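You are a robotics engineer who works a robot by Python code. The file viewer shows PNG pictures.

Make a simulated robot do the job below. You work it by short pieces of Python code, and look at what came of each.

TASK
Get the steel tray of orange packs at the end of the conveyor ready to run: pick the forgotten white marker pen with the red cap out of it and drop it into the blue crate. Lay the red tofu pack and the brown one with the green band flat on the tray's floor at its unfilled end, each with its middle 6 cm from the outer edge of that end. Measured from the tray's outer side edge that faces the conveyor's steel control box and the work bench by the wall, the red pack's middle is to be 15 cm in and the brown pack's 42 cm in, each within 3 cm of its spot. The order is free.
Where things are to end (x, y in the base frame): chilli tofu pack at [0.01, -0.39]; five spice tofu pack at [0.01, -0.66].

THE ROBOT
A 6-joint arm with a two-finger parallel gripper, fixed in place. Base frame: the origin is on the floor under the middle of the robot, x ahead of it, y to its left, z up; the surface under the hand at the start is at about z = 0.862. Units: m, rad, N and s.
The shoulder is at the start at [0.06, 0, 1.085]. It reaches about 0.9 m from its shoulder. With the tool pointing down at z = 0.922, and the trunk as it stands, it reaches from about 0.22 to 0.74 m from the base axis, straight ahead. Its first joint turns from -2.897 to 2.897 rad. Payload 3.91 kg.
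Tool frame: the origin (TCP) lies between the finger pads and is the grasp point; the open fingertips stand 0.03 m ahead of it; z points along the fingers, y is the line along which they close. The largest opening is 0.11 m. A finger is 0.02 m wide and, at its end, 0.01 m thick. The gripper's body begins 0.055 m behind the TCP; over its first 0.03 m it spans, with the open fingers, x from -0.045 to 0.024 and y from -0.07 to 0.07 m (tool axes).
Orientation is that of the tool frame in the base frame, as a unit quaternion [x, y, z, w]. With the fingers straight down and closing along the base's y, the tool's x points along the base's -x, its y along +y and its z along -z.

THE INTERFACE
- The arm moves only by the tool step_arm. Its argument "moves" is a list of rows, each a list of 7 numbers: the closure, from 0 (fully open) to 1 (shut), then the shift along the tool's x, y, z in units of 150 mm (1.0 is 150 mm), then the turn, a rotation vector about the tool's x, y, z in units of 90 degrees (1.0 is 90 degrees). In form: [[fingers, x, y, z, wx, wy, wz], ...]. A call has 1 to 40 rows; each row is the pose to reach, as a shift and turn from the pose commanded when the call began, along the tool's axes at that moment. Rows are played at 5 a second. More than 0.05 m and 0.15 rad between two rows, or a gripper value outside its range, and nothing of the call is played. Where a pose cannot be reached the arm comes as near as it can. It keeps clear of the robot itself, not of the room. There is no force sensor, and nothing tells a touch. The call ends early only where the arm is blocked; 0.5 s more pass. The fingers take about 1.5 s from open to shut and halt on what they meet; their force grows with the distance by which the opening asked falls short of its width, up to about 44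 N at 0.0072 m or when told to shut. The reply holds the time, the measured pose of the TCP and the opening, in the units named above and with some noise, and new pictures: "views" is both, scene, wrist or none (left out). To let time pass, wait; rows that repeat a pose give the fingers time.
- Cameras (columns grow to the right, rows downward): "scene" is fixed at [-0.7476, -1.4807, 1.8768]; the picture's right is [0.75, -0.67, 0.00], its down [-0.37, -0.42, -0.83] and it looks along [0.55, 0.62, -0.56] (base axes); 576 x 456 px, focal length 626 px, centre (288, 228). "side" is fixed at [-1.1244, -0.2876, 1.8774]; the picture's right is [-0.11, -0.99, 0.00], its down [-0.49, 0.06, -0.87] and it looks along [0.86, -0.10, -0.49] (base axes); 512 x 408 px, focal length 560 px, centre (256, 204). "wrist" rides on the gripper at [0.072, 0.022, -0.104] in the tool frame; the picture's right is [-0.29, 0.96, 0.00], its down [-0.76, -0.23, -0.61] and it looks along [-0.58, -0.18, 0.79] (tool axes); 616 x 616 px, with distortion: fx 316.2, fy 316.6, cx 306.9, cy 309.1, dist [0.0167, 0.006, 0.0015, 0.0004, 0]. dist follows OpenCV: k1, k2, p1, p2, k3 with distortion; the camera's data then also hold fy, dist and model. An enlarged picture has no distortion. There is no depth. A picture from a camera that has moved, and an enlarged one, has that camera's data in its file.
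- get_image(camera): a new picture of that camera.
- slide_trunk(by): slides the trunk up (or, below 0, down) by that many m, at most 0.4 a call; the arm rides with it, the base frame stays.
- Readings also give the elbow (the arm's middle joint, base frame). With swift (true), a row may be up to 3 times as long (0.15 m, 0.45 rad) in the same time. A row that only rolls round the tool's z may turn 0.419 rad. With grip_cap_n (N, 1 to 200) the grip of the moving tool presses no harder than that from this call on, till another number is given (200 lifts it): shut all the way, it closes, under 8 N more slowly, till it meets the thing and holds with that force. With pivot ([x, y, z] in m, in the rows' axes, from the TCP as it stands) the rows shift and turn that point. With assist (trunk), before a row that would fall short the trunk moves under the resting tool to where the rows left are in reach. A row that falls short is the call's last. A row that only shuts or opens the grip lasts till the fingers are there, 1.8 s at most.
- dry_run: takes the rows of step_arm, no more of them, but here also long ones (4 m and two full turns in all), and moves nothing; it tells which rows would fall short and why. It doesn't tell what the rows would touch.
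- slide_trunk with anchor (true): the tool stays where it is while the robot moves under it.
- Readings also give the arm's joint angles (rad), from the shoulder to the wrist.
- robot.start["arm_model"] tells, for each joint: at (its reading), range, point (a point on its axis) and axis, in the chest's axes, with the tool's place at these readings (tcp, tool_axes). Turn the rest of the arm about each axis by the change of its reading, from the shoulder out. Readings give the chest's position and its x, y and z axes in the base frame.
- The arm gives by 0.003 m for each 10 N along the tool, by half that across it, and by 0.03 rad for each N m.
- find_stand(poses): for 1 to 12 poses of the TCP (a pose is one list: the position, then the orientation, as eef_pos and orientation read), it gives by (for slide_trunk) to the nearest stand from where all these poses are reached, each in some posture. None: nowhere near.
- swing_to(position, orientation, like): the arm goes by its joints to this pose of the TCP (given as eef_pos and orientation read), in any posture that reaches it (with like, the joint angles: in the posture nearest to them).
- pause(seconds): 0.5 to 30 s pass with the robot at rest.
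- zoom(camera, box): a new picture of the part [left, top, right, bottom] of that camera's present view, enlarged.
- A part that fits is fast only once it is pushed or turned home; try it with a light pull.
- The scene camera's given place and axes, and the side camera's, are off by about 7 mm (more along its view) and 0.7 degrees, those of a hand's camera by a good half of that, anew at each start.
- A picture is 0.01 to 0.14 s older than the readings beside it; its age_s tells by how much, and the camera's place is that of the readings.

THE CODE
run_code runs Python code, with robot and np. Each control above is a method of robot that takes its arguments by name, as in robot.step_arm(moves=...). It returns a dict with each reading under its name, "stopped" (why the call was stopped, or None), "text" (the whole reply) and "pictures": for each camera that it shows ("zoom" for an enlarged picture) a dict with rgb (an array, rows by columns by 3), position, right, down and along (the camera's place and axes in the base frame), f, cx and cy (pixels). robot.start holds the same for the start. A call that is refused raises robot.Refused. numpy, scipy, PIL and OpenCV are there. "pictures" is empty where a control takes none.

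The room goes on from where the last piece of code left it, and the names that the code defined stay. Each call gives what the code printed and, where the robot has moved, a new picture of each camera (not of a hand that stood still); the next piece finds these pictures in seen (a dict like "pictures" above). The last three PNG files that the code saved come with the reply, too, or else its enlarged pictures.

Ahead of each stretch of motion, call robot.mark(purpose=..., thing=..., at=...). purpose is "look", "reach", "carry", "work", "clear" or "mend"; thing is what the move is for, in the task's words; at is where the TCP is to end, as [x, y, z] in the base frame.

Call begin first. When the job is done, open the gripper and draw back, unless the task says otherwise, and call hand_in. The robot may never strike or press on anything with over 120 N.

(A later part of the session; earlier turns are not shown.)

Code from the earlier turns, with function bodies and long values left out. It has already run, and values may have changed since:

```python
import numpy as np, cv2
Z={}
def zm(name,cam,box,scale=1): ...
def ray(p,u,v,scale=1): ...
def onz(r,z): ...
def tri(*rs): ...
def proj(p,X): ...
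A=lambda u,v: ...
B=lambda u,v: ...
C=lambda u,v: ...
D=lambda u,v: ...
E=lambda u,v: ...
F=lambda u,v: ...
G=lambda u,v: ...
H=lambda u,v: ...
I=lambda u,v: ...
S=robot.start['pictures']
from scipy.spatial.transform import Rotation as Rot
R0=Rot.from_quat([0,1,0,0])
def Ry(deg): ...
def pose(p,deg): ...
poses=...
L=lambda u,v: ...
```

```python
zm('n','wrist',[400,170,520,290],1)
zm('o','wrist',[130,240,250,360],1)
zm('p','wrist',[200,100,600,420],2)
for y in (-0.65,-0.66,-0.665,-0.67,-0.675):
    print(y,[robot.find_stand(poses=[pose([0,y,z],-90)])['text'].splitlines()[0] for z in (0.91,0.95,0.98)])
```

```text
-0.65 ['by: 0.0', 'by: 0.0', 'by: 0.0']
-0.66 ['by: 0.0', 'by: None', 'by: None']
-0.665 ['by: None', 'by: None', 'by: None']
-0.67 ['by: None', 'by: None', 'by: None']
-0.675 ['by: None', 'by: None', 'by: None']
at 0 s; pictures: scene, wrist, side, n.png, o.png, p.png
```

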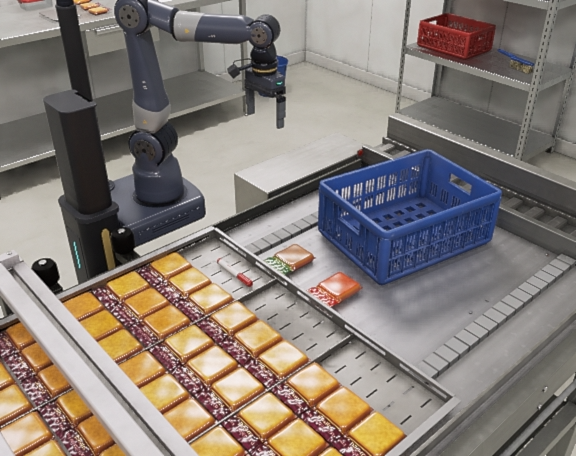

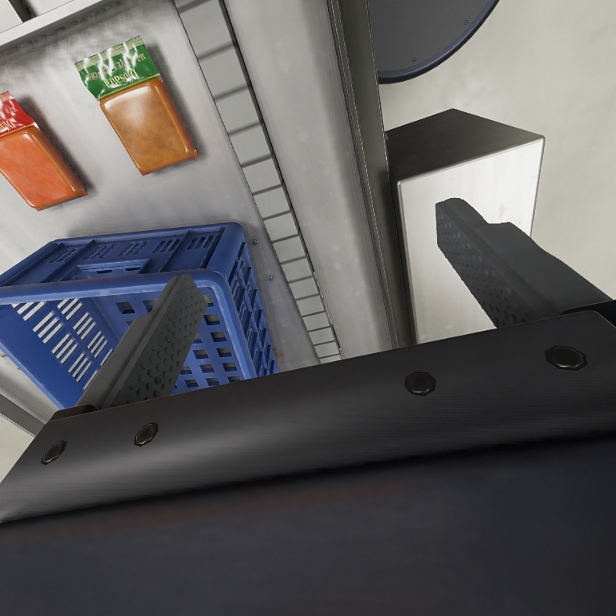

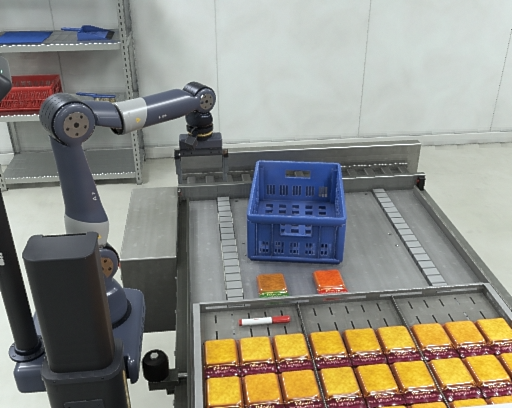

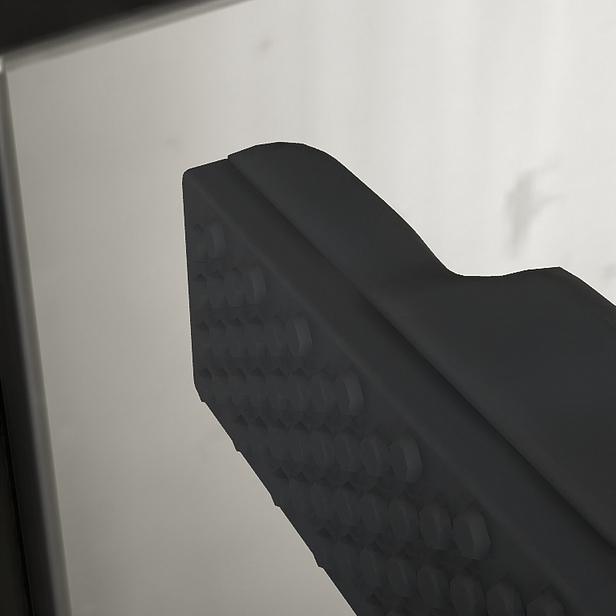

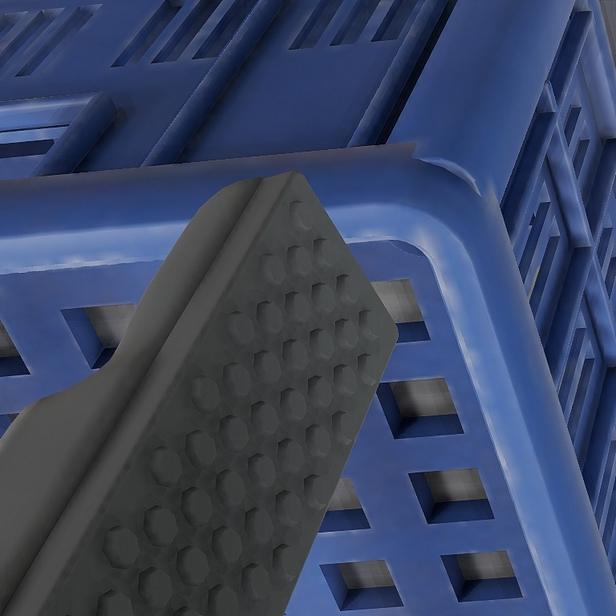

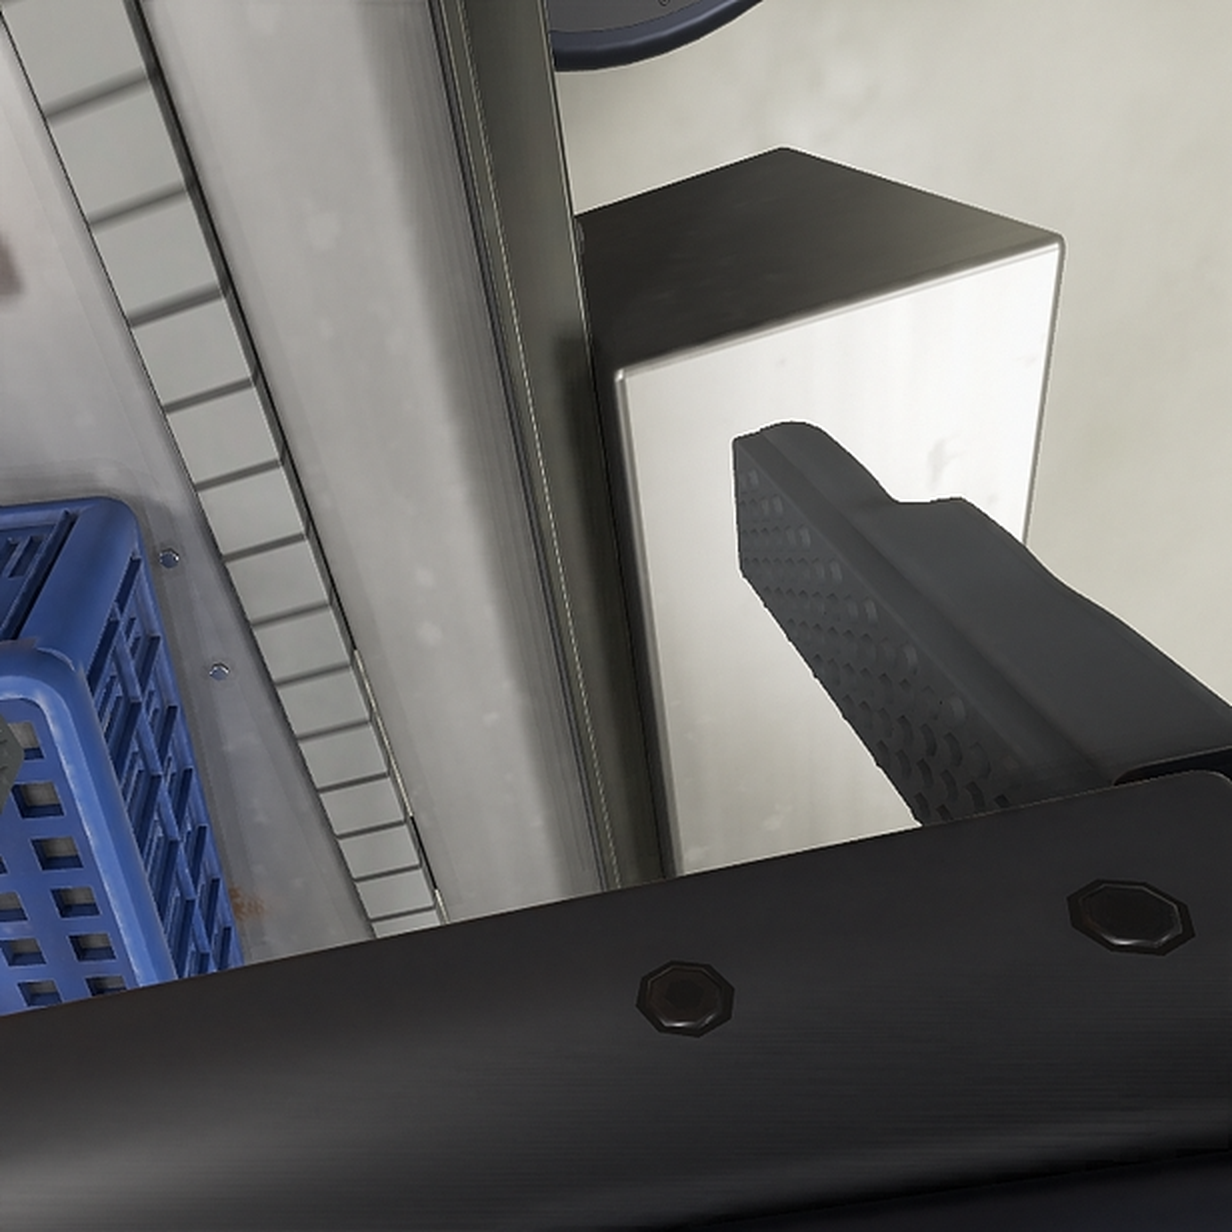

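```python
from scipy.optimize import least_squares
Z['W0']=S['wrist']
camof={'a':'scene','d':'scene','f':'scene','g':'scene','i':'scene','j':'scene','m':'scene','b':'side','e':'side','h':'side','k':'side','l':'side','c':'wrist','n':'wrist','o':'wrist','p':'wrist','W0':'wrist'}
scl={k:2 for k in 'adfgijmbehklp'};scl.update({'c':1,'n':1,'o':1,'W0':1})
OBS={
'tray_ci':[('a',118,105),('b',126,396)],
'tray_co':[('a',80,74),('b',72,397)],
'tray_eo':[('a',137,98),('b',126,386)],
'div1':[('a',862,698),('b',960,381)],
'div2':[('f',110,22),('e',953,367)],
'mk_cap':[('a',550,768),('b',893,526)],
'mk_ring':[('a',410,662),('b',742,538)],
'mk_tail':[('a',165,487),('b',462,560)],
's1f':[('a',182,319),('b',261,495)],
's1n':[('a',70,373),('b',264,563)],
's5f':[('a',683,681),('b',822,455)],
'br_b-':[('a',1050,610),('b',880,305),('c',230,236)],
'br_f+':[('b',606,168),('c',467,366)],
'br_f-':[('b',842,156),('c',333,412),('d',558,277)],
'br_e-':[('a',955,660),('c',178,153)],
'br_e+':[('a',692,483),('c',331,85)],
'rd_f-':[('d',1118,635),('c',88,499)],
'rd_f+':[('e',274,179),('c',204,459)],
'rd_e+':[('d',434,664),('c',26,220)],
'or5':[('i',863,762),('e',527,681)],
'box_o':[('j',1029,210),('k',472,235),('p',1062,240)],
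'box_i':[('k',690,225),('p',620,373)],
'bolt1':[('h',170,687),('p',169,558)],
'bolt2':[('h',158,613),('p',219,671)],
'hole':[('g',633,392),('h',321,381)],
'cr1':[('g',112,270),('h',186,436)],
'cr2':[('g',455,532),('h',797,462)],
'cr3':[('g',672,103),('h',247,101)],
'cr4':[('g',1048,315),('h',760,118)],
'sc1':[('m',107,125),('l',293,344),('W0',565,357)],
'sc2':[('m',178,156),('l',375,340),('W0',420,383)],
'sc3':[('m',353,232),('l',573,331),('W0',146,433)],
'sc4':[('m',428,265),('l',654,327),('W0',53,452)],
't++':[('m',147,563),('l',279,650),('n',183,171)],
't-+':[('m',226,539),('n',195,388)],
't+-':[('m',527,746),('l',700,630),('o',298,170)],
't--':[('o',399,335)],
}
Tp=np.array(robot.start['eef_pos']);TR=Rot.from_quat(robot.start['orientation'])
KNOWN={'t++':[0.01,0.055,0.03],'t-+':[-0.01,0.055,0.03],'t+-':[0.01,-0.055,0.03],'t--':[-0.01,-0.055,0.03]}
KNOWN={k:Tp+TR.apply(v) for k,v in KNOWN.items()}
CAL={c:np.zeros(6) for c in ('scene','side','wrist')}
def corr(p,c):
    M=np.array([p['right'],p['down'],p['along']]).T
    q=dict(p);q['position']=np.array(p['position'])+M@c[3:]
    M2=M@Rot.from_rotvec(c[:3]).as_matrix()
    q['right'],q['down'],q['along']=M2.T
    return q
def bundle(verbose=True,extra=None):
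    names=list(OBS);X0=[]
    for n in names:
        if n in KNOWN: X0.append(KNOWN[n])
        else: X0.append(tri(*[ray(corr(Z[k],CAL[camof[k]]),u,v,scl[k]) for k,u,v in OBS[n]])[0])
    cams=['scene','side','wrist']
    sg={'scene':[.007]*3+[.005,.005,.012],'side':[.007]*3+[.005,.005,.012],'wrist':[.004]*3+[.003,.003,.007]}
    def res(x,split=False):
        cs={c:x[6*i:6*i+6] for i,c in enumerate(cams)};X=dict(zip(names,x[18:].reshape(-1,3)))
        P={k:corr(Z[k],cs[camof[k]]) for k in camof};r=[];d={}
        for n in names:
            for k,u,v in OBS[n]:
                f0={'scene':626.4,'side':560.5,'wrist':316.2}[camof[k]]
                e=(proj(P[k],X[n])-np.array([u,v])/scl[k])*f0/Z[k]['f']
                r+=list(e/(0.7 if camof[k]=='wrist' else 0.3));d.setdefault(n,[]).append(e.round(1).tolist())
            if n in KNOWN: r+=list((X[n]-KNOWN[n])/0.001)
        for c in cams: r+=list(cs[c]/np.array(sg[c]))
        if extra: r+=list(extra(X))
        return (cs,X,d) if split else np.array(r)
    s=least_squares(res,np.r_[np.concatenate([CAL[c] for c in cams]),np.ravel(X0)],loss='soft_l1',x_scale=0.005)
    cs,X,d=res(s.x,True);CAL.update(cs)
    if verbose:
        for c in cams: print(c,np.degrees(cs[c][:3]).round(2),(cs[c][3:]*1000).round(1))
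        for n in names: print(n,X[n].round(4),d[n])
    return X
def ex(X):
    return [(X['div1'][2]-X['div2'][2])/0.001,(X['s1f'][2]-X['s5f'][2])/0.001,(X['box_o'][2]-X['box_i'][2])/0.002,(X['bolt1'][2]-X['bolt2'][2])/0.001]+[(X['cr1'][2]-X[k][2])/0.003 for k in ('cr2','cr3','cr4')]
X=bundle(extra=ex)
```

```text
scene [0.57 0.03 0.09] [1.8 0.9 8.7]
side [ 0.3  -0.28  0.01] [-1.4 -2.2 -1.4]
wrist [-0.04 -0.24 -0.05] [1.4 1.  9.1]
tray_ci [ 0.0712 -0.2614  0.911 ] [[-0.0, 0.0], [-0.0, -0.0]]
tray_co [ 0.0727 -0.2445  0.9108] [[-0.0, 0.0], [-0.0, -0.0]]
tray_eo [ 0.0765 -0.2615  0.9107] [[-0.0, 0.0], [-0.0, -0.0]]
div1 [ 0.0678 -0.5278  0.8951] [[0.1, -0.1], [0.0, 0.1]]
div2 [ 0.0666 -0.7936  0.895 ] [[0.1, -0.3], [0.1, 0.3]]
mk_cap [ 0.0084 -0.4965  0.8891] [[0.0, -0.0], [0.0, 0.0]]
mk_ring [ 0.0084 -0.4491  0.8893] [[-0.0, 0.1], [-0.0, -0.1]]
mk_tail [ 0.0084 -0.3622  0.8882] [[0.0, -0.1], [0.0, 0.1]]
s1f [ 0.057  -0.3021  0.8787] [[0.0, 0.0], [-0.0, 0.0]]
s1n [ 0.0257 -0.3016  0.8781] [[-0.0, 0.0], [-0.0, -0.0]]
s5f [ 0.0566 -0.4817  0.8786] [[0.0, -0.1], [0.0, 0.0]]
br_b- [ 0.1352 -0.5127  0.8749] [[0.2, 0.0], [-0.1, -0.0], [-0.1, -0.3]]
br_f+ [ 0.222  -0.4302  0.8746] [[0.1, -0.0], [0.1, -0.1]]
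br_f- [ 0.2212 -0.5132  0.8742] [[-0.0, -0.2], [0.1, -0.3], [0.0, 0.1]]
br_e- [ 0.1025 -0.5132  0.8783] [[-1.2, 0.1], [-0.2, 1.1]]
br_e+ [ 0.1021 -0.4299  0.8801] [[-0.1, 0.0], [-0.1, 0.1]]
rd_f- [ 0.2212 -0.6828  0.8741] [[0.1, -0.1], [0.0, -0.3]]
rd_f+ [ 0.222  -0.6     0.8743] [[0.0, -0.0], [0.1, -0.1]]
rd_e+ [ 0.1019 -0.5994  0.8803] [[-0.0, 0.0], [-0.0, 0.1]]
or5 [-0.0637 -0.6192  0.8959] [[-0.0, 0.1], [-0.0, -0.1]]
box_o [ 0.3219 -0.0241  0.8974] [[-0.1, -0.1], [-0.0, 0.2], [-0.2, 0.3]]
box_i [ 0.322  -0.1916  0.8954] [[-0.3, -0.2], [-0.7, -0.2]]
bolt1 [ 0.3573 -0.4111  0.8649] [[0.1, -0.0], [0.2, -0.1]]
bolt2 [ 0.4265 -0.411   0.8649] [[0.0, -0.0], [0.1, -0.1]]
hole [ 0.6516 -0.5267  0.8717] [[0.0, -0.0], [0.0, 0.1]]
cr1 [ 0.3265 -0.4178  1.0298] [[0.0, -0.2], [0.1, 0.1]]
cr2 [ 0.2689 -0.7019  1.0314] [[-0.0, 0.2], [-0.1, -0.1]]
cr3 [ 0.7056 -0.4896  1.0279] [[0.0, -0.3], [0.1, 0.2]]
cr4 [ 0.643  -0.7744  1.0327] [[-0.0, 0.2], [-0.1, -0.2]]
sc1 [ 0.2174 -0.2422  1.2869] [[0.1, 0.1], [0.1, -0.0], [0.1, 0.0]]
sc2 [ 0.2174 -0.2626  1.287 ] [[-0.0, 0.0], [0.0, -0.0], [0.0, 0.0]]
sc3 [ 0.2175 -0.3125  1.2867] [[0.0, 0.1], [-0.1, 0.1], [-0.0, 0.0]]
sc4 [ 0.2176 -0.3333  1.2867] [[0.0, -0.0], [-0.0, 0.0], [-0.0, -0.0]]
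t++ [ 0.2307 -0.2322  1.1936] [[0.1, 0.0], [0.1, -0.0], [-0.0, -0.1]]
t-+ [ 0.2501 -0.2322  1.1932] [[0.0, -0.0], [-0.1, 0.0]]
t+- [ 0.2309 -0.3431  1.1932] [[-0.0, -0.1], [0.0, -0.0], [0.1, -0.1]]
t-- [ 0.2503 -0.3431  1.1933] [[0.1, 0.0]]
at 0 s; pictures: none, as the robot has not moved
```

```python
from scipy.interpolate import CubicSpline, PchipInterpolator
CMD={'p':np.array([0.2406,-0.2876,1.2232]),'R':Ry(0),'g':0.0,'yaw':0.0}
def clos(w): return float(np.clip(1-w/0.11,0,1))
def rows_of(P,Rs,Gs,p0=None,R0_=None):
    p0=CMD['p'] if p0 is None else p0;R0_=CMD['R'] if R0_ is None else R0_
    return [[float(g)]+list(map(float,R0_.inv().apply(np.array(p)-p0)/0.15))+list(map(float,(R0_.inv()*R).as_rotvec()/(np.pi/2))) for p,R,g in zip(P,Rs,Gs)]
def plan(wps,vmax=0.04,wmax=0.13,nmin=3):
    """wps: list of (pos,yaw,closure). smooth monotone spline, eased at both ends"""
    K=np.array([np.r_[CMD['p'],CMD['yaw'],CMD['g']]]+[np.r_[p,y,g] for p,y,g in wps])
    d=np.maximum(np.linalg.norm(np.diff(K[:,:3],axis=0),axis=1)/vmax,np.abs(np.radians(np.diff(K[:,3])))/wmax)
    t=np.r_[0,np.cumsum(np.maximum(d,1e-3))]
    f=PchipInterpolator(t,K,axis=0)
    tt=np.linspace(0,t[-1],600);Q=f(tt)
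    c=np.r_[0,np.cumsum(np.maximum(np.linalg.norm(np.diff(Q[:,:3],axis=0),axis=1)/vmax,np.abs(np.radians(np.diff(Q[:,3])))/wmax)+1e-9)]
    n=max(nmin,int(np.ceil(c[-1]))+2)
    v=np.minimum(1,np.minimum(np.arange(n)+0.7,n-np.arange(n)-0.5)/2.0);s=np.cumsum(v)/v.sum()*c[-1]
    return f(np.interp(s,c,tt))
def go(Q,dry=False,**kw):
    rows=rows_of(Q[:,:3],[Ry(y) for y in Q[:,3]],np.clip(Q[:,4],0,1))
    if dry: return robot.dry_run(moves=rows)
    r=robot.step_arm(moves=rows,**kw)
    if r['stopped'] is None:
        CMD.update(p=Q[-1,:3].copy(),yaw=float(Q[-1,3]),R=Ry(Q[-1,3]),g=float(Q[-1,4]))
    print(len(rows),'rows; stopped',r['stopped'],'pos',r['eef_pos'],'err',(np.array(r['eef_pos'])-Q[-1,:3]).round(4),'rot err deg',np.degrees((Rot.from_quat(r['orientation'])*Ry(Q[-1,3]).inv()).as_rotvec()).round(2),'w',r['gripper_width'],'chest',r['chest position'][2],'t',r['clock'])
    return r
T=np.array([[0.008,-0.43,1.0,-90,0],[0.008,-0.43,0.912,-90,0],[0.1,-0.45,1.10,-90,0],[0.40,-0.545,1.10,-90,0],[0.40,-0.545,0.95,-90,0],[0.40,-0.545,1.10,-90,0],[0.177,-0.642,1.0,0,0],[0.177,-0.642,0.9,0,0],[0.02,-0.66,0.97,0,0],[0.02,-0.664,0.915,0,0]])
print(go(T,dry=True)['text'])
```

```text
every row is in reach
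at 0 s; pictures: scene, wrist, side
```

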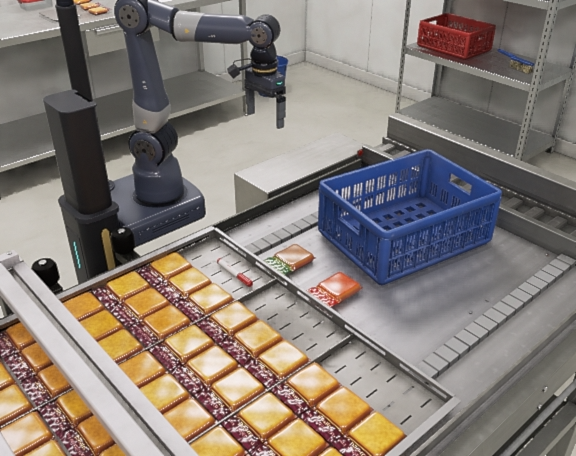

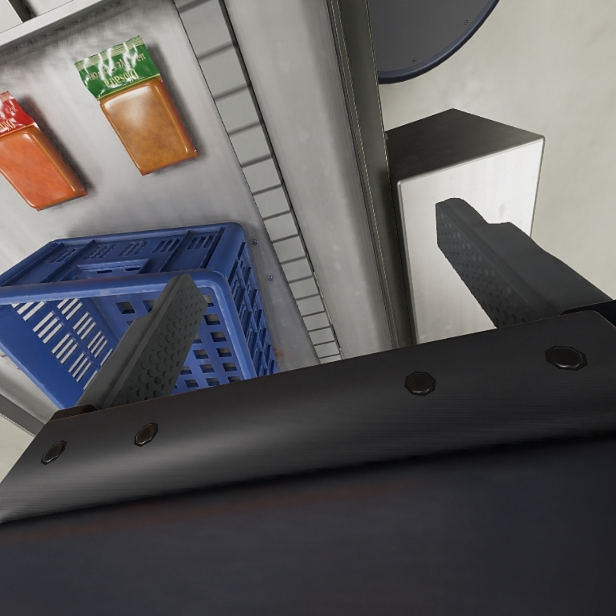

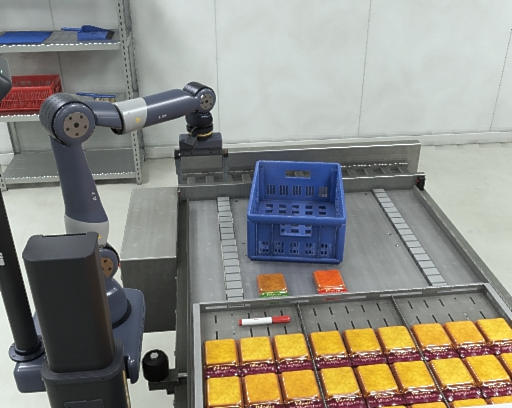

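```python
robot.mark(purpose='reach',thing='white marker pen with the red cap',at=[0.008,-0.43,0.912])
Q=plan([([0.03,-0.418,1.05],-80,clos(0.058)),([0.008,-0.43,0.985],-90,clos(0.055))])
r=go(Q,views='both')
Z['W1']=r['pictures']['wrist'];camof['W1']='wrist';scl['W1']=1
def wz(name,box,scale=2):
    zm(name,'wrist',box,scale);camof[name]='wrist';scl[name]=scale
wz('q',[120,40,520,440],2)
```

```text
15 rows; stopped None pos [0.0075, -0.4311, 0.9861] err [-0.0005 -0.0011  0.0011] rot err deg [0.16 0.   0.08] w 0.0559 chest 1.0848 t 4.0
at 4 s; pictures: scene, wrist, side, q.png
```

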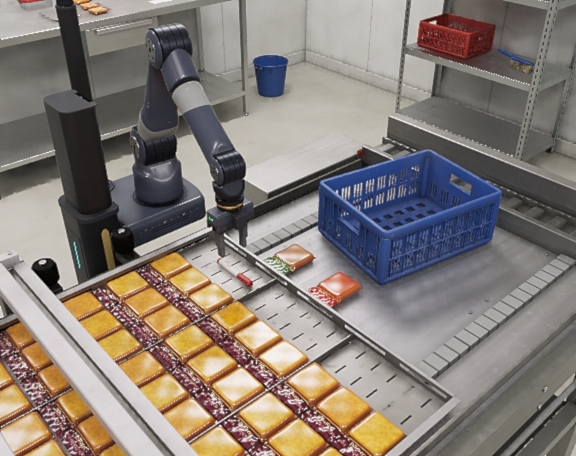

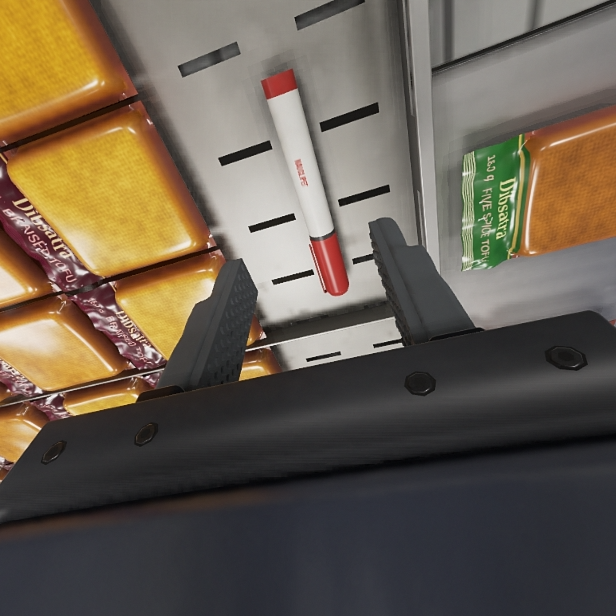

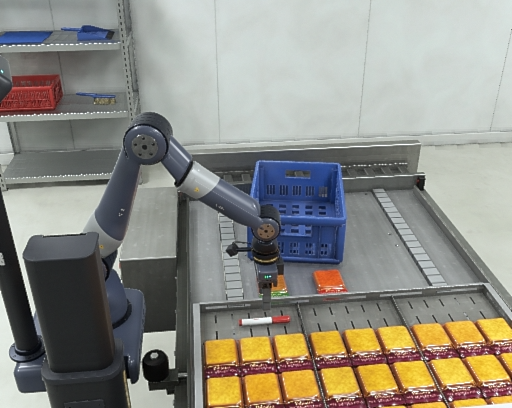

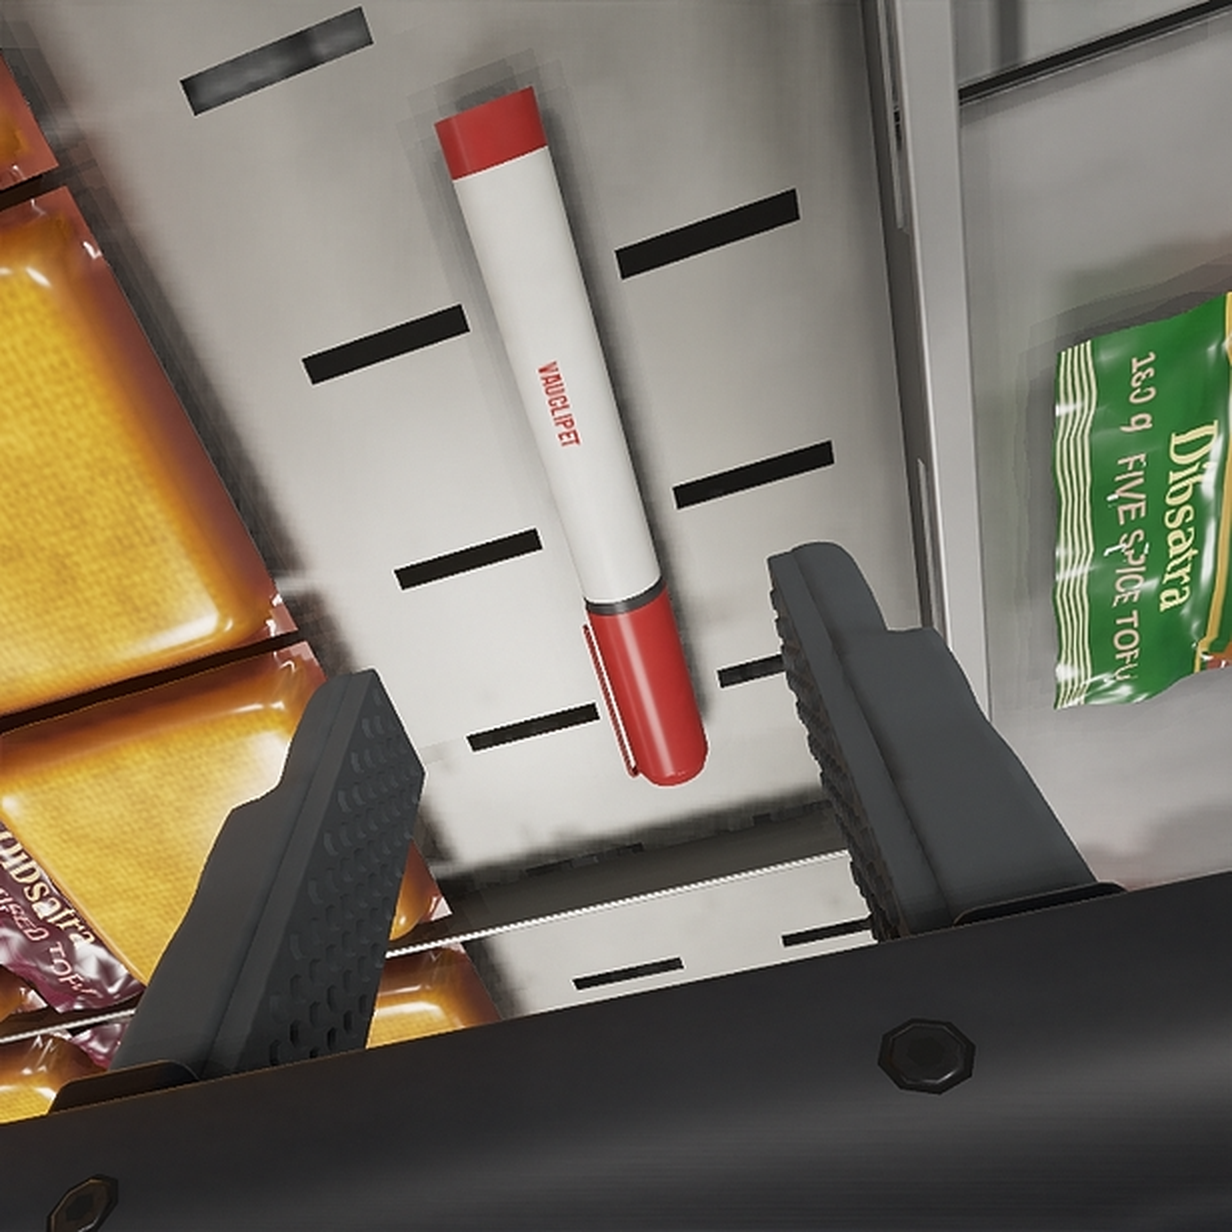

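```python
OBS.update({
's3f':[('a',426,494),('b',543,475),('q',798,204)],
's4f':[('a',553,587),('b',683,464),('q',831,452)],
'n2f':[('a',75,516),('b',417,620),('q',367,25)],
'n3f':[('a',196,608),('b',562,609),('q',465,317)],
'n3n':[('a',75,669),('b',570,681),('q',308,371)],
'n4f':[('a',322,704),('b',708,599),('q',538,539)],
'n4n':[('a',199,767),('b',718,669),('q',399,580)],
'n5f':[('a',452,803),('b',852,588),('q',596,712)],
'n5n':[('a',329,869),('q',471,743)],
'or1-':[('b',437,708),('q',58,166)],
'or2+':[('b',449,708),('q',67,186)],
'or2-':[('b',728,686),('q',297,630)],
'or3+':[('b',741,685),('q',307,642)],
'or4+':[('e',238,706),('q',465,945)],
'br_e-':[('c',178,153),('q',1056,708)],
'br_e+':[('a',692,483),('c',331,85),('q',1058,352)],
})
OBS['mk_tail'].append(('q',486,105))
X=bundle(extra=ex)
def cr(k,u,v): return ray(corr(Z[k],CAL[camof[k]]),u,v,scl[k])
zf=np.mean([X[k][2] for k in ('n3f','n3n','n4f','n4n','s3f','s4f')]);print('floor',zf)
for uv in [(500,163),(623,590),(672,760)]: print('marker',onz(cr('q',*uv),zf+0.009).round(4))
for uv in [(893,0),(925,400),(950,630),(950,0),(970,400),(987,700)]: print('flange',onz(cr('q',*uv),X['tray_ci'][2]).round(4))
for uv in [(862,0),(895,350),(918,600)]: print('wall foot',onz(cr('q',*uv),zf).round(4))
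```

```text
scene [ 0.61  0.01 -0.16] [ 4.3  1.1 13.5]
side [ 0.42 -0.34 -0.15] [0.7 0.2 3.5]
wrist [-0.18 -0.25 -0.15] [0.8 0.9 9.4]
tray_ci [ 0.0729 -0.2631  0.9112] [[-0.0, 0.0], [-0.0, -0.0]]
tray_co [ 0.0744 -0.2462  0.9109] [[0.0, -0.0], [0.0, 0.0]]
tray_eo [ 0.0782 -0.2632  0.9109] [[-0.0, 0.0], [-0.0, -0.0]]
div1 [ 0.07   -0.5289  0.896 ] [[0.0, -0.1], [0.0, 0.1]]
div2 [ 0.0697 -0.7939  0.896 ] [[0.1, -0.2], [0.1, 0.3]]
mk_cap [ 0.011  -0.4978  0.8896] [[0.0, -0.0], [0.0, 0.0]]
mk_ring [ 0.0108 -0.4505  0.8897] [[-0.0, 0.1], [-0.0, -0.1]]
mk_tail [ 0.0123 -0.3639  0.8873] [[0.6, 0.0], [0.0, -0.0], [-0.3, -0.1]]
s1f [ 0.0588 -0.3038  0.8791] [[0.0, -0.0], [0.0, 0.0]]
s1n [ 0.0277 -0.3033  0.8783] [[-0.0, 0.0], [-0.0, -0.0]]
s5f [ 0.059  -0.4829  0.8791] [[0.0, -0.0], [0.0, 0.1]]
br_b- [ 0.1368 -0.5137  0.8762] [[0.0, 0.0], [-0.1, 0.0], [-0.1, 0.1]]
br_f+ [ 0.2229 -0.431   0.876 ] [[0.0, -0.0], [0.1, -0.1]]
br_f- [ 0.2226 -0.5141  0.8756] [[0.0, -0.2], [0.1, 0.0], [-0.1, 0.1]]
br_e- [ 0.1029 -0.5137  0.8781] [[0.1, -0.0], [-0.0, 0.1]]
br_e+ [ 0.1031 -0.431   0.8805] [[-0.4, 0.2], [-0.0, -0.1], [0.4, 0.1]]
rd_f- [ 0.2229 -0.6833  0.876 ] [[-0.0, 0.0], [-0.0, 0.0]]
rd_f+ [ 0.2231 -0.6003  0.8762] [[0.0, -0.0], [0.0, -0.0]]
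rd_e+ [ 0.1037 -0.6003  0.8816] [[-0.2, 0.1], [-0.1, 0.5]]
or5 [-0.0607 -0.6204  0.8965] [[-0.0, 0.1], [-0.0, -0.1]]
box_o [ 0.322  -0.0259  0.898 ] [[-0.1, -0.1], [-0.1, 0.2], [-0.2, 0.3]]
box_i [ 0.3224 -0.1929  0.8963] [[-0.3, -0.2], [-0.7, -0.2]]
bolt1 [ 0.3578 -0.4117  0.8667] [[0.1, -0.0], [0.1, -0.1]]
bolt2 [ 0.4268 -0.4115  0.8668] [[0.1, -0.0], [0.1, -0.1]]
hole [ 0.6521 -0.5263  0.8741] [[-0.0, 0.0], [-0.0, -0.0]]
cr1 [ 0.3273 -0.4183  1.0309] [[-0.0, -0.2], [0.1, 0.1]]
cr2 [ 0.2707 -0.7017  1.0326] [[-0.0, 0.2], [-0.1, -0.1]]
cr3 [ 0.7056 -0.4888  1.0298] [[0.0, -0.2], [0.1, 0.2]]
cr4 [ 0.6438 -0.773   1.0351] [[-0.0, 0.3], [-0.1, -0.2]]
sc1 [ 0.2175 -0.2427  1.2866] [[0.0, 0.1], [0.1, -0.0], [0.0, -0.0]]
sc2 [ 0.2177 -0.2631  1.2866] [[0.0, -0.0], [-0.0, 0.0], [-0.0, 0.0]]
sc3 [ 0.2176 -0.3131  1.2865] [[-0.0, 0.0], [-0.0, 0.1], [-0.0, 0.0]]
sc4 [ 0.2177 -0.3339  1.2867] [[0.0, -0.1], [0.0, 0.1], [0.0, -0.0]]
t++ [ 0.2308 -0.2329  1.1934] [[-0.0, 0.0], [0.0, 0.0], [0.1, -0.0]]
t-+ [ 0.2503 -0.2329  1.193 ] [[-0.0, -0.0], [0.0, 0.0]]
t+- [ 0.2311 -0.3437  1.1933] [[-0.1, -0.1], [0.1, -0.0], [0.1, -0.1]]
t-- [ 0.2504 -0.3436  1.1936] [[0.2, -0.0]]
s3f [ 0.0597 -0.3932  0.8785] [[0.1, -0.0], [-0.1, -0.0], [-0.1, 0.0]]
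s4f [ 0.0595 -0.4379  0.8786] [[-0.0, -0.1], [-0.1, 0.2], [0.1, 0.2]]
n2f [-0.0033 -0.3485  0.8784] [[0.1, 0.0], [-0.1, -0.0], [-0.1, 0.0]]
n3f [-0.0032 -0.3931  0.8785] [[0.1, 0.0], [-0.1, -0.0], [-0.1, 0.0]]
n3n [-0.0357 -0.3931  0.8788] [[-0.0, -0.1], [0.2, 0.0], [-0.0, -0.2]]
n4f [-0.0034 -0.438   0.8785] [[0.0, 0.1], [-0.1, -0.0], [-0.0, 0.1]]
n4n [-0.0356 -0.4377  0.8789] [[0.1, -0.1], [0.2, 0.1], [-0.1, -0.1]]
n5f [-0.0034 -0.4828  0.8787] [[0.1, 0.0], [-0.1, -0.0], [-0.1, 0.1]]
n5n [-0.0355 -0.4825  0.8784] [[0.1, -0.0], [-0.1, -0.0]]
or1- [-0.0568 -0.3513  0.8917] [[0.1, 0.0], [-0.0, -0.1]]
or2+ [-0.0571 -0.3542  0.8916] [[-0.1, -0.0], [0.0, 0.1]]
or2- [-0.0569 -0.4375  0.8919] [[-0.0, 0.0], [0.0, 0.0]]
or3+ [-0.0564 -0.441   0.8913] [[-0.2, 0.1], [0.1, 0.2]]
or4+ [-0.0558 -0.5349  0.8912] [[0.3, -0.3], [-0.3, -0.6]]
floor 0.8786435174833974
marker [ 0.012  -0.372   0.8876]
marker [ 0.0118 -0.4505  0.8876]
marker [ 0.0117 -0.4955  0.8876]
flange [ 0.0707 -0.3693  0.9112]
flange [ 0.0706 -0.4223  0.9112]
flange [ 0.0716 -0.466   0.9112]
flange [ 0.078  -0.3715  0.9112]
flange [ 0.0777 -0.4244  0.9112]
flange [ 0.0777 -0.4838  0.9112]
wall foot [ 0.0739 -0.3686  0.8786]
wall foot [ 0.0737 -0.4222  0.8786]
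wall foot [ 0.0734 -0.4755  0.8786]
at 4 s; pictures: none, as the robot has not moved
```

```python
robot.mark(purpose='reach',thing='white marker pen with the red cap',at=[0.012,-0.431,0.9115])
Q=plan([([0.012,-0.4305,0.94],-90,clos(0.048)),([0.012,-0.4305,0.9115],-90,clos(0.042))],vmax=0.025)
Q=np.vstack([Q,Q[-1],np.r_[Q[-1,:4],1.0]])
r=go(Q,views='both',grip_cap_n=20)
```

```text
7 rows; stopped None pos [0.0136, -0.4308, 0.911] err [ 0.0016 -0.0003 -0.0005] rot err deg [0.   0.   0.16] w 0.0003 chest 1.0848 t 7.4
at 7 s; pictures: scene, wrist, side
```

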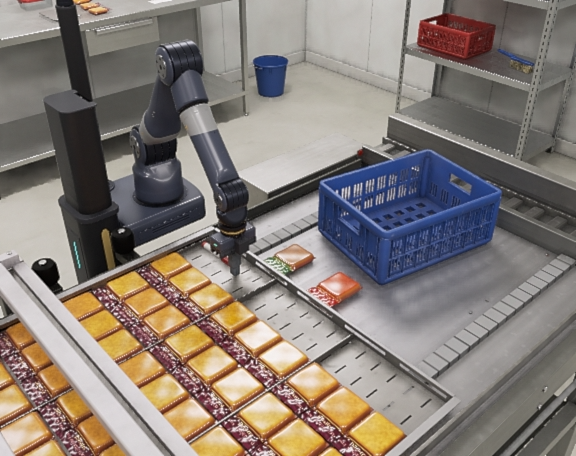

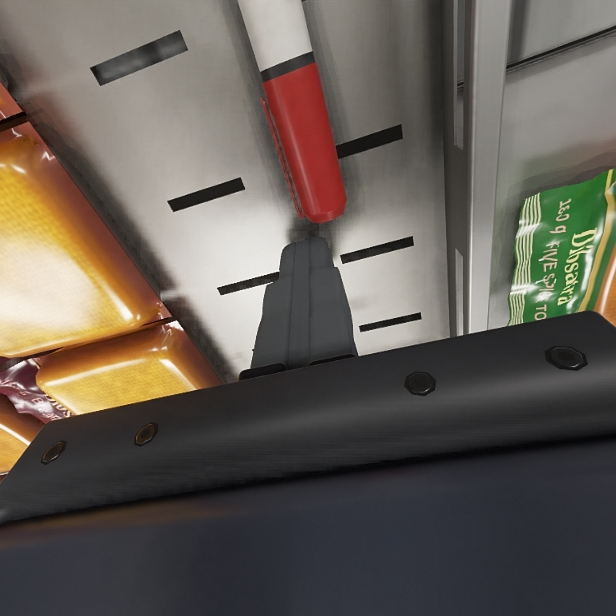

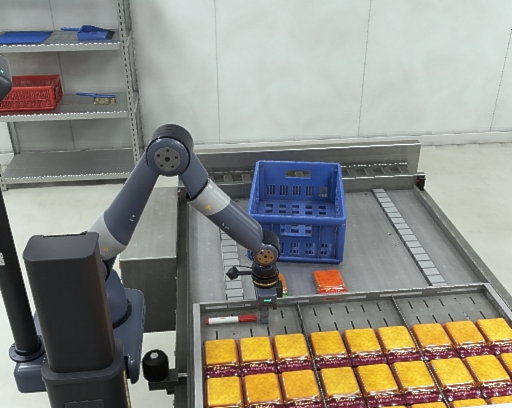

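```python
print(r['text'])
Z['W2']=r['pictures']['wrist'];camof['W2']='wrist';scl['W2']=1
zm('s1','side',[185,265,305,345],2);camof['s1']='side';scl['s1']=2
zm('s2','scene',[185,215,281,291],2);camof['s2']='scene';scl['s2']=2
wz('s3',[160,0,480,320],2)
```

```text
clock: 7.4
eef_pos: [0.0136, -0.4308, 0.911]
orientation: [0.706, 0.708, 0.0, 0.0]
gripper_width: 0.0003
joint angles: [1.679, 0.724, 0.0, 1.641, -0.002, 0.777, -0.11]
elbow: [0.0399, -0.2194, 1.3762]
joints allow a turn about the tool's z of: [3.142, -2.793]
trunk travel left (down, up): [-0.525, 0.065]
chest position: [-0.0012, -0.0027, 1.0848]
chest axes: [[1.0, 0.0, 0.0004], [0.0, 1.0, 0.0007], [-0.0004, -0.0007, 1.0]]
at 7 s; pictures: s1.png, s2.png, s3.png
```

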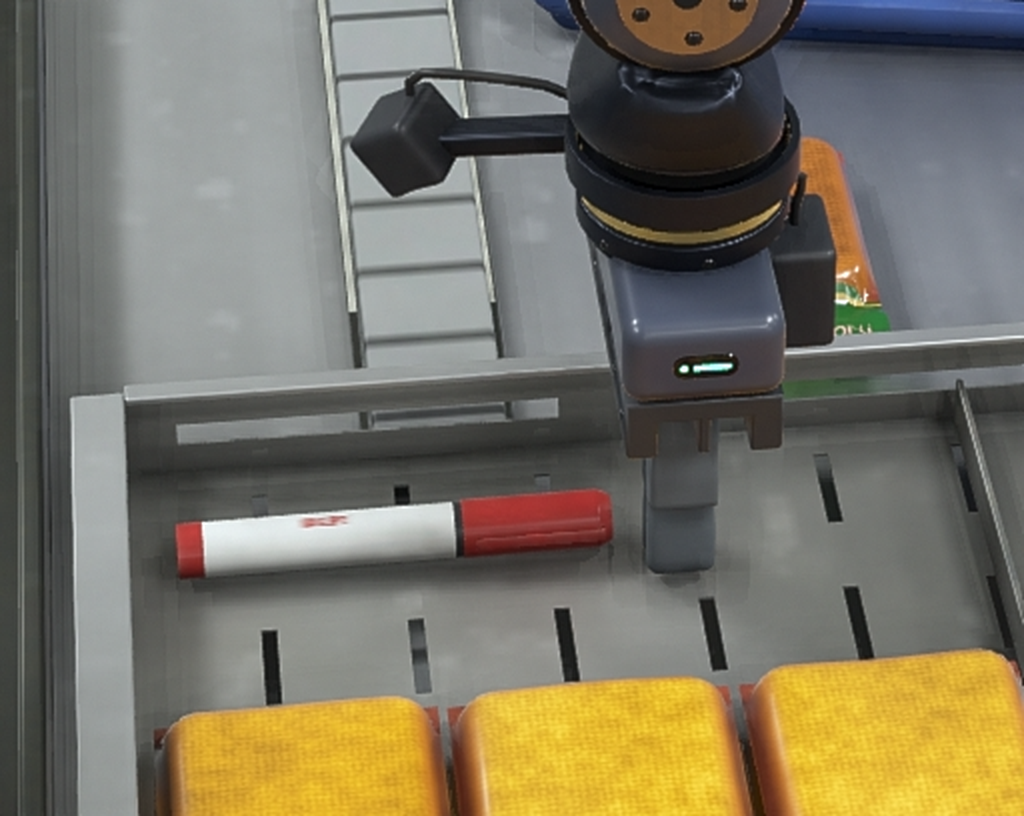

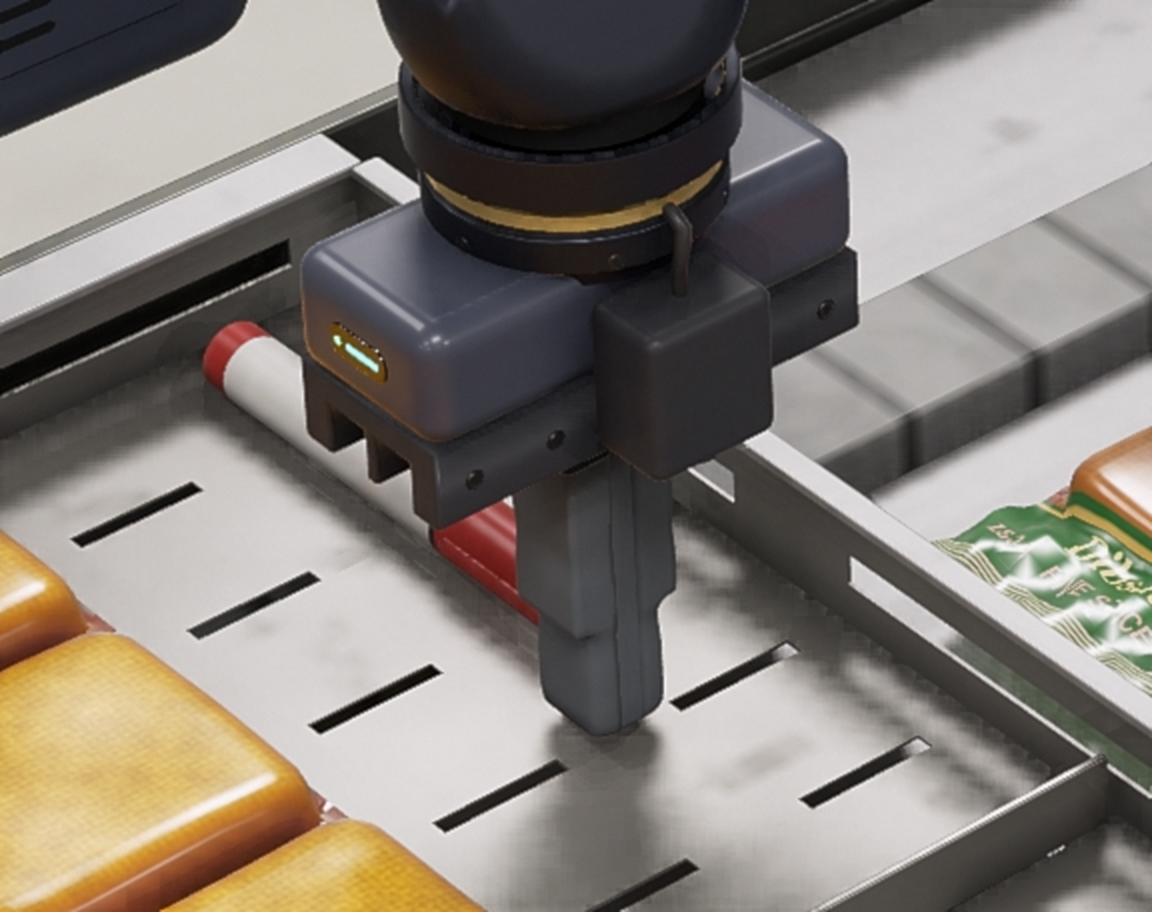

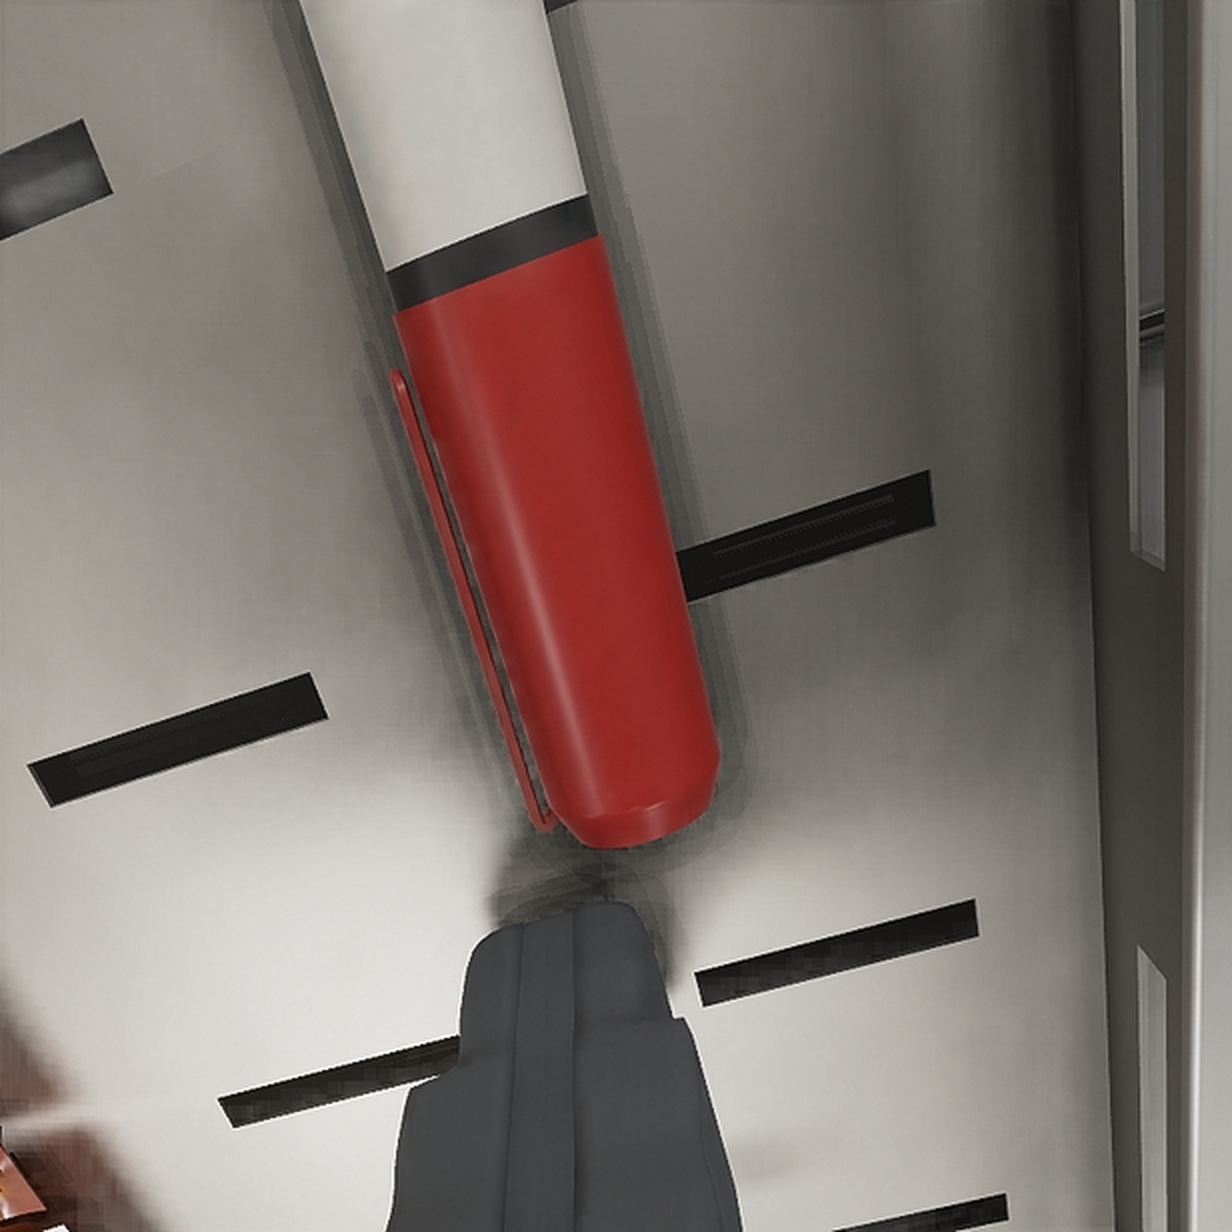

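```python
OBS['n3f'].append(('s3',319,696));OBS['n3n'].append(('s3',40,785));OBS['s3f'].append(('s3',932,498));OBS['s4f'].append(('s3',977,918));OBS['n4n'].append(('s3',226,1112));OBS['n2f'].append(('s3',97,156))
X=bundle(verbose=False,extra=ex)
for k in ('n3f','n3n','s3f','s4f','or2-','or2+','tray_ci','br_f+','br_f-','br_e+','br_e-','rd_f+','rd_f-','rd_e+'): print(k,X[k].round(4))
print('tail',tri(cr('s2',228,352),cr('s1',179,550)))
print('ring',tri(cr('s3',497,253),cr('s1',459,529)))
for uv in [(424,0),(497,253),(632,770)]: print(onz(cr('s3',*uv),0.8878).round(4))
print(onz(cr('s1',610,517),0.8878))
for uv in [(1075,130),(1095,650),(1115,1200)]: print('wall foot',onz(cr('s3',*uv),0.8786).round(4))
for uv in [(1185,100),(1187,650),(1188,1200)]: print('wall top in',onz(cr('s3',*uv),0.911).round(4))
```

```text
n3f [-0.003  -0.3933  0.8775]
n3n [-0.0357 -0.3933  0.8778]
s3f [ 0.0602 -0.3932  0.8776]
s4f [ 0.0602 -0.4382  0.8777]
or2- [-0.0575 -0.4375  0.8914]
or2+ [-0.0577 -0.354   0.8913]
tray_ci [ 0.073  -0.263   0.9106]
br_f+ [ 0.2235 -0.4309  0.8751]
br_f- [ 0.2232 -0.514   0.8745]
br_e+ [ 0.1034 -0.4311  0.8796]
br_e- [ 0.1033 -0.5141  0.8773]
rd_f+ [ 0.2239 -0.6005  0.8748]
rd_f- [ 0.2237 -0.6834  0.8745]
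rd_e+ [ 0.1043 -0.6004  0.8803]
tail (array([ 0.0244, -0.2773,  0.8882]), [0.0001, 0.0001])
ring (array([ 0.0272, -0.3641,  0.8862]), [0.0001, 0.0001])
[ 0.0268 -0.3487  0.8878]
[ 0.0272 -0.364   0.8878]
[ 0.027  -0.4067  0.8878]
[ 0.02582834 -0.41127378  0.8878    ]
wall foot [ 0.0742 -0.3698  0.8786]
wall foot [ 0.0745 -0.4114  0.8786]
wall foot [ 0.0747 -0.4854  0.8786]
wall top in [ 0.0704 -0.3691  0.911 ]
wall top in [ 0.0709 -0.4019  0.911 ]
wall top in [ 0.0715 -0.4576  0.911 ]
at 7 s; pictures: none, as the robot has not moved
```

```python
robot.mark(purpose='mend',thing='white marker pen with the red cap',at=[0.026,-0.343,0.911])
Q=np.array([[0.013,-0.430,0.922,-90,clos(0.044)],[0.018,-0.419,0.936,-90,clos(0.044)],[0.023,-0.393,0.942,-90,clos(0.044)],[0.0255,-0.366,0.942,-90,clos(0.044)],[0.0258,-0.349,0.935,-90,clos(0.044)],[0.0258,-0.344,0.921,-90,clos(0.044)],[0.0258,-0.343,0.911,-90,clos(0.044)]])
r=go(Q,views='both')
```

```text
7 rows; stopped None pos [0.0263, -0.342, 0.9111] err [0.0005 0.001  0.0001] rot err deg [0.   0.   0.16] w 0.0444 chest 1.0849 t 9.2
at 9 s; pictures: scene, wrist, side
```

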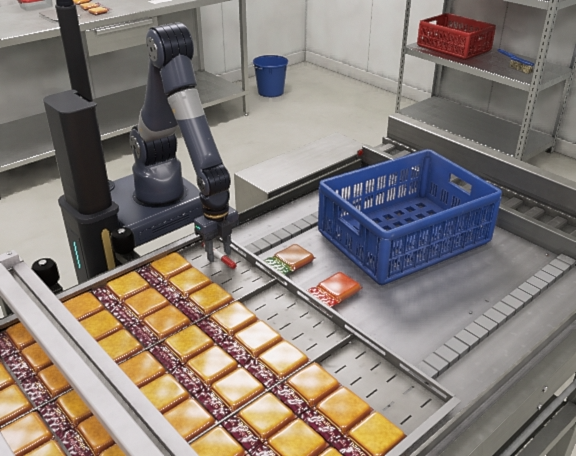

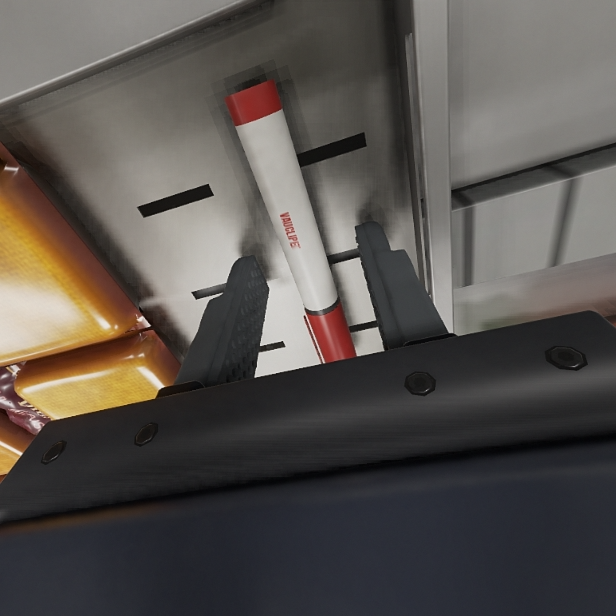

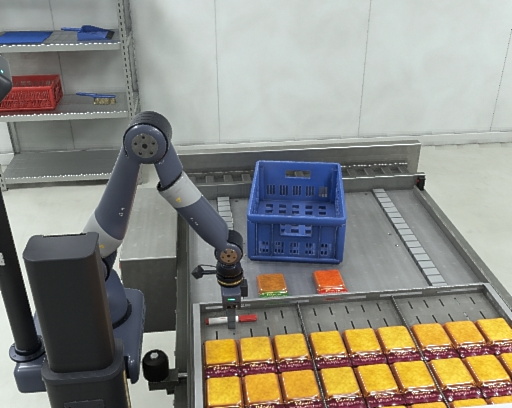

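```python
Z['W3']=r['pictures']['wrist'];camof['W3']='wrist';scl['W3']=1
Q=np.array([np.r_[CMD['p'],-90,1.0]])
r=go(Q,views='both',grip_cap_n=7.5)
```

```text
1 rows; stopped None pos [0.0261, -0.3421, 0.9113] err [0.0003 0.0009 0.0003] rot err deg [-0.    0.16  0.16] w 0.0163 chest 1.0848 t 11.6
at 12 s; pictures: scene, wrist, side
```

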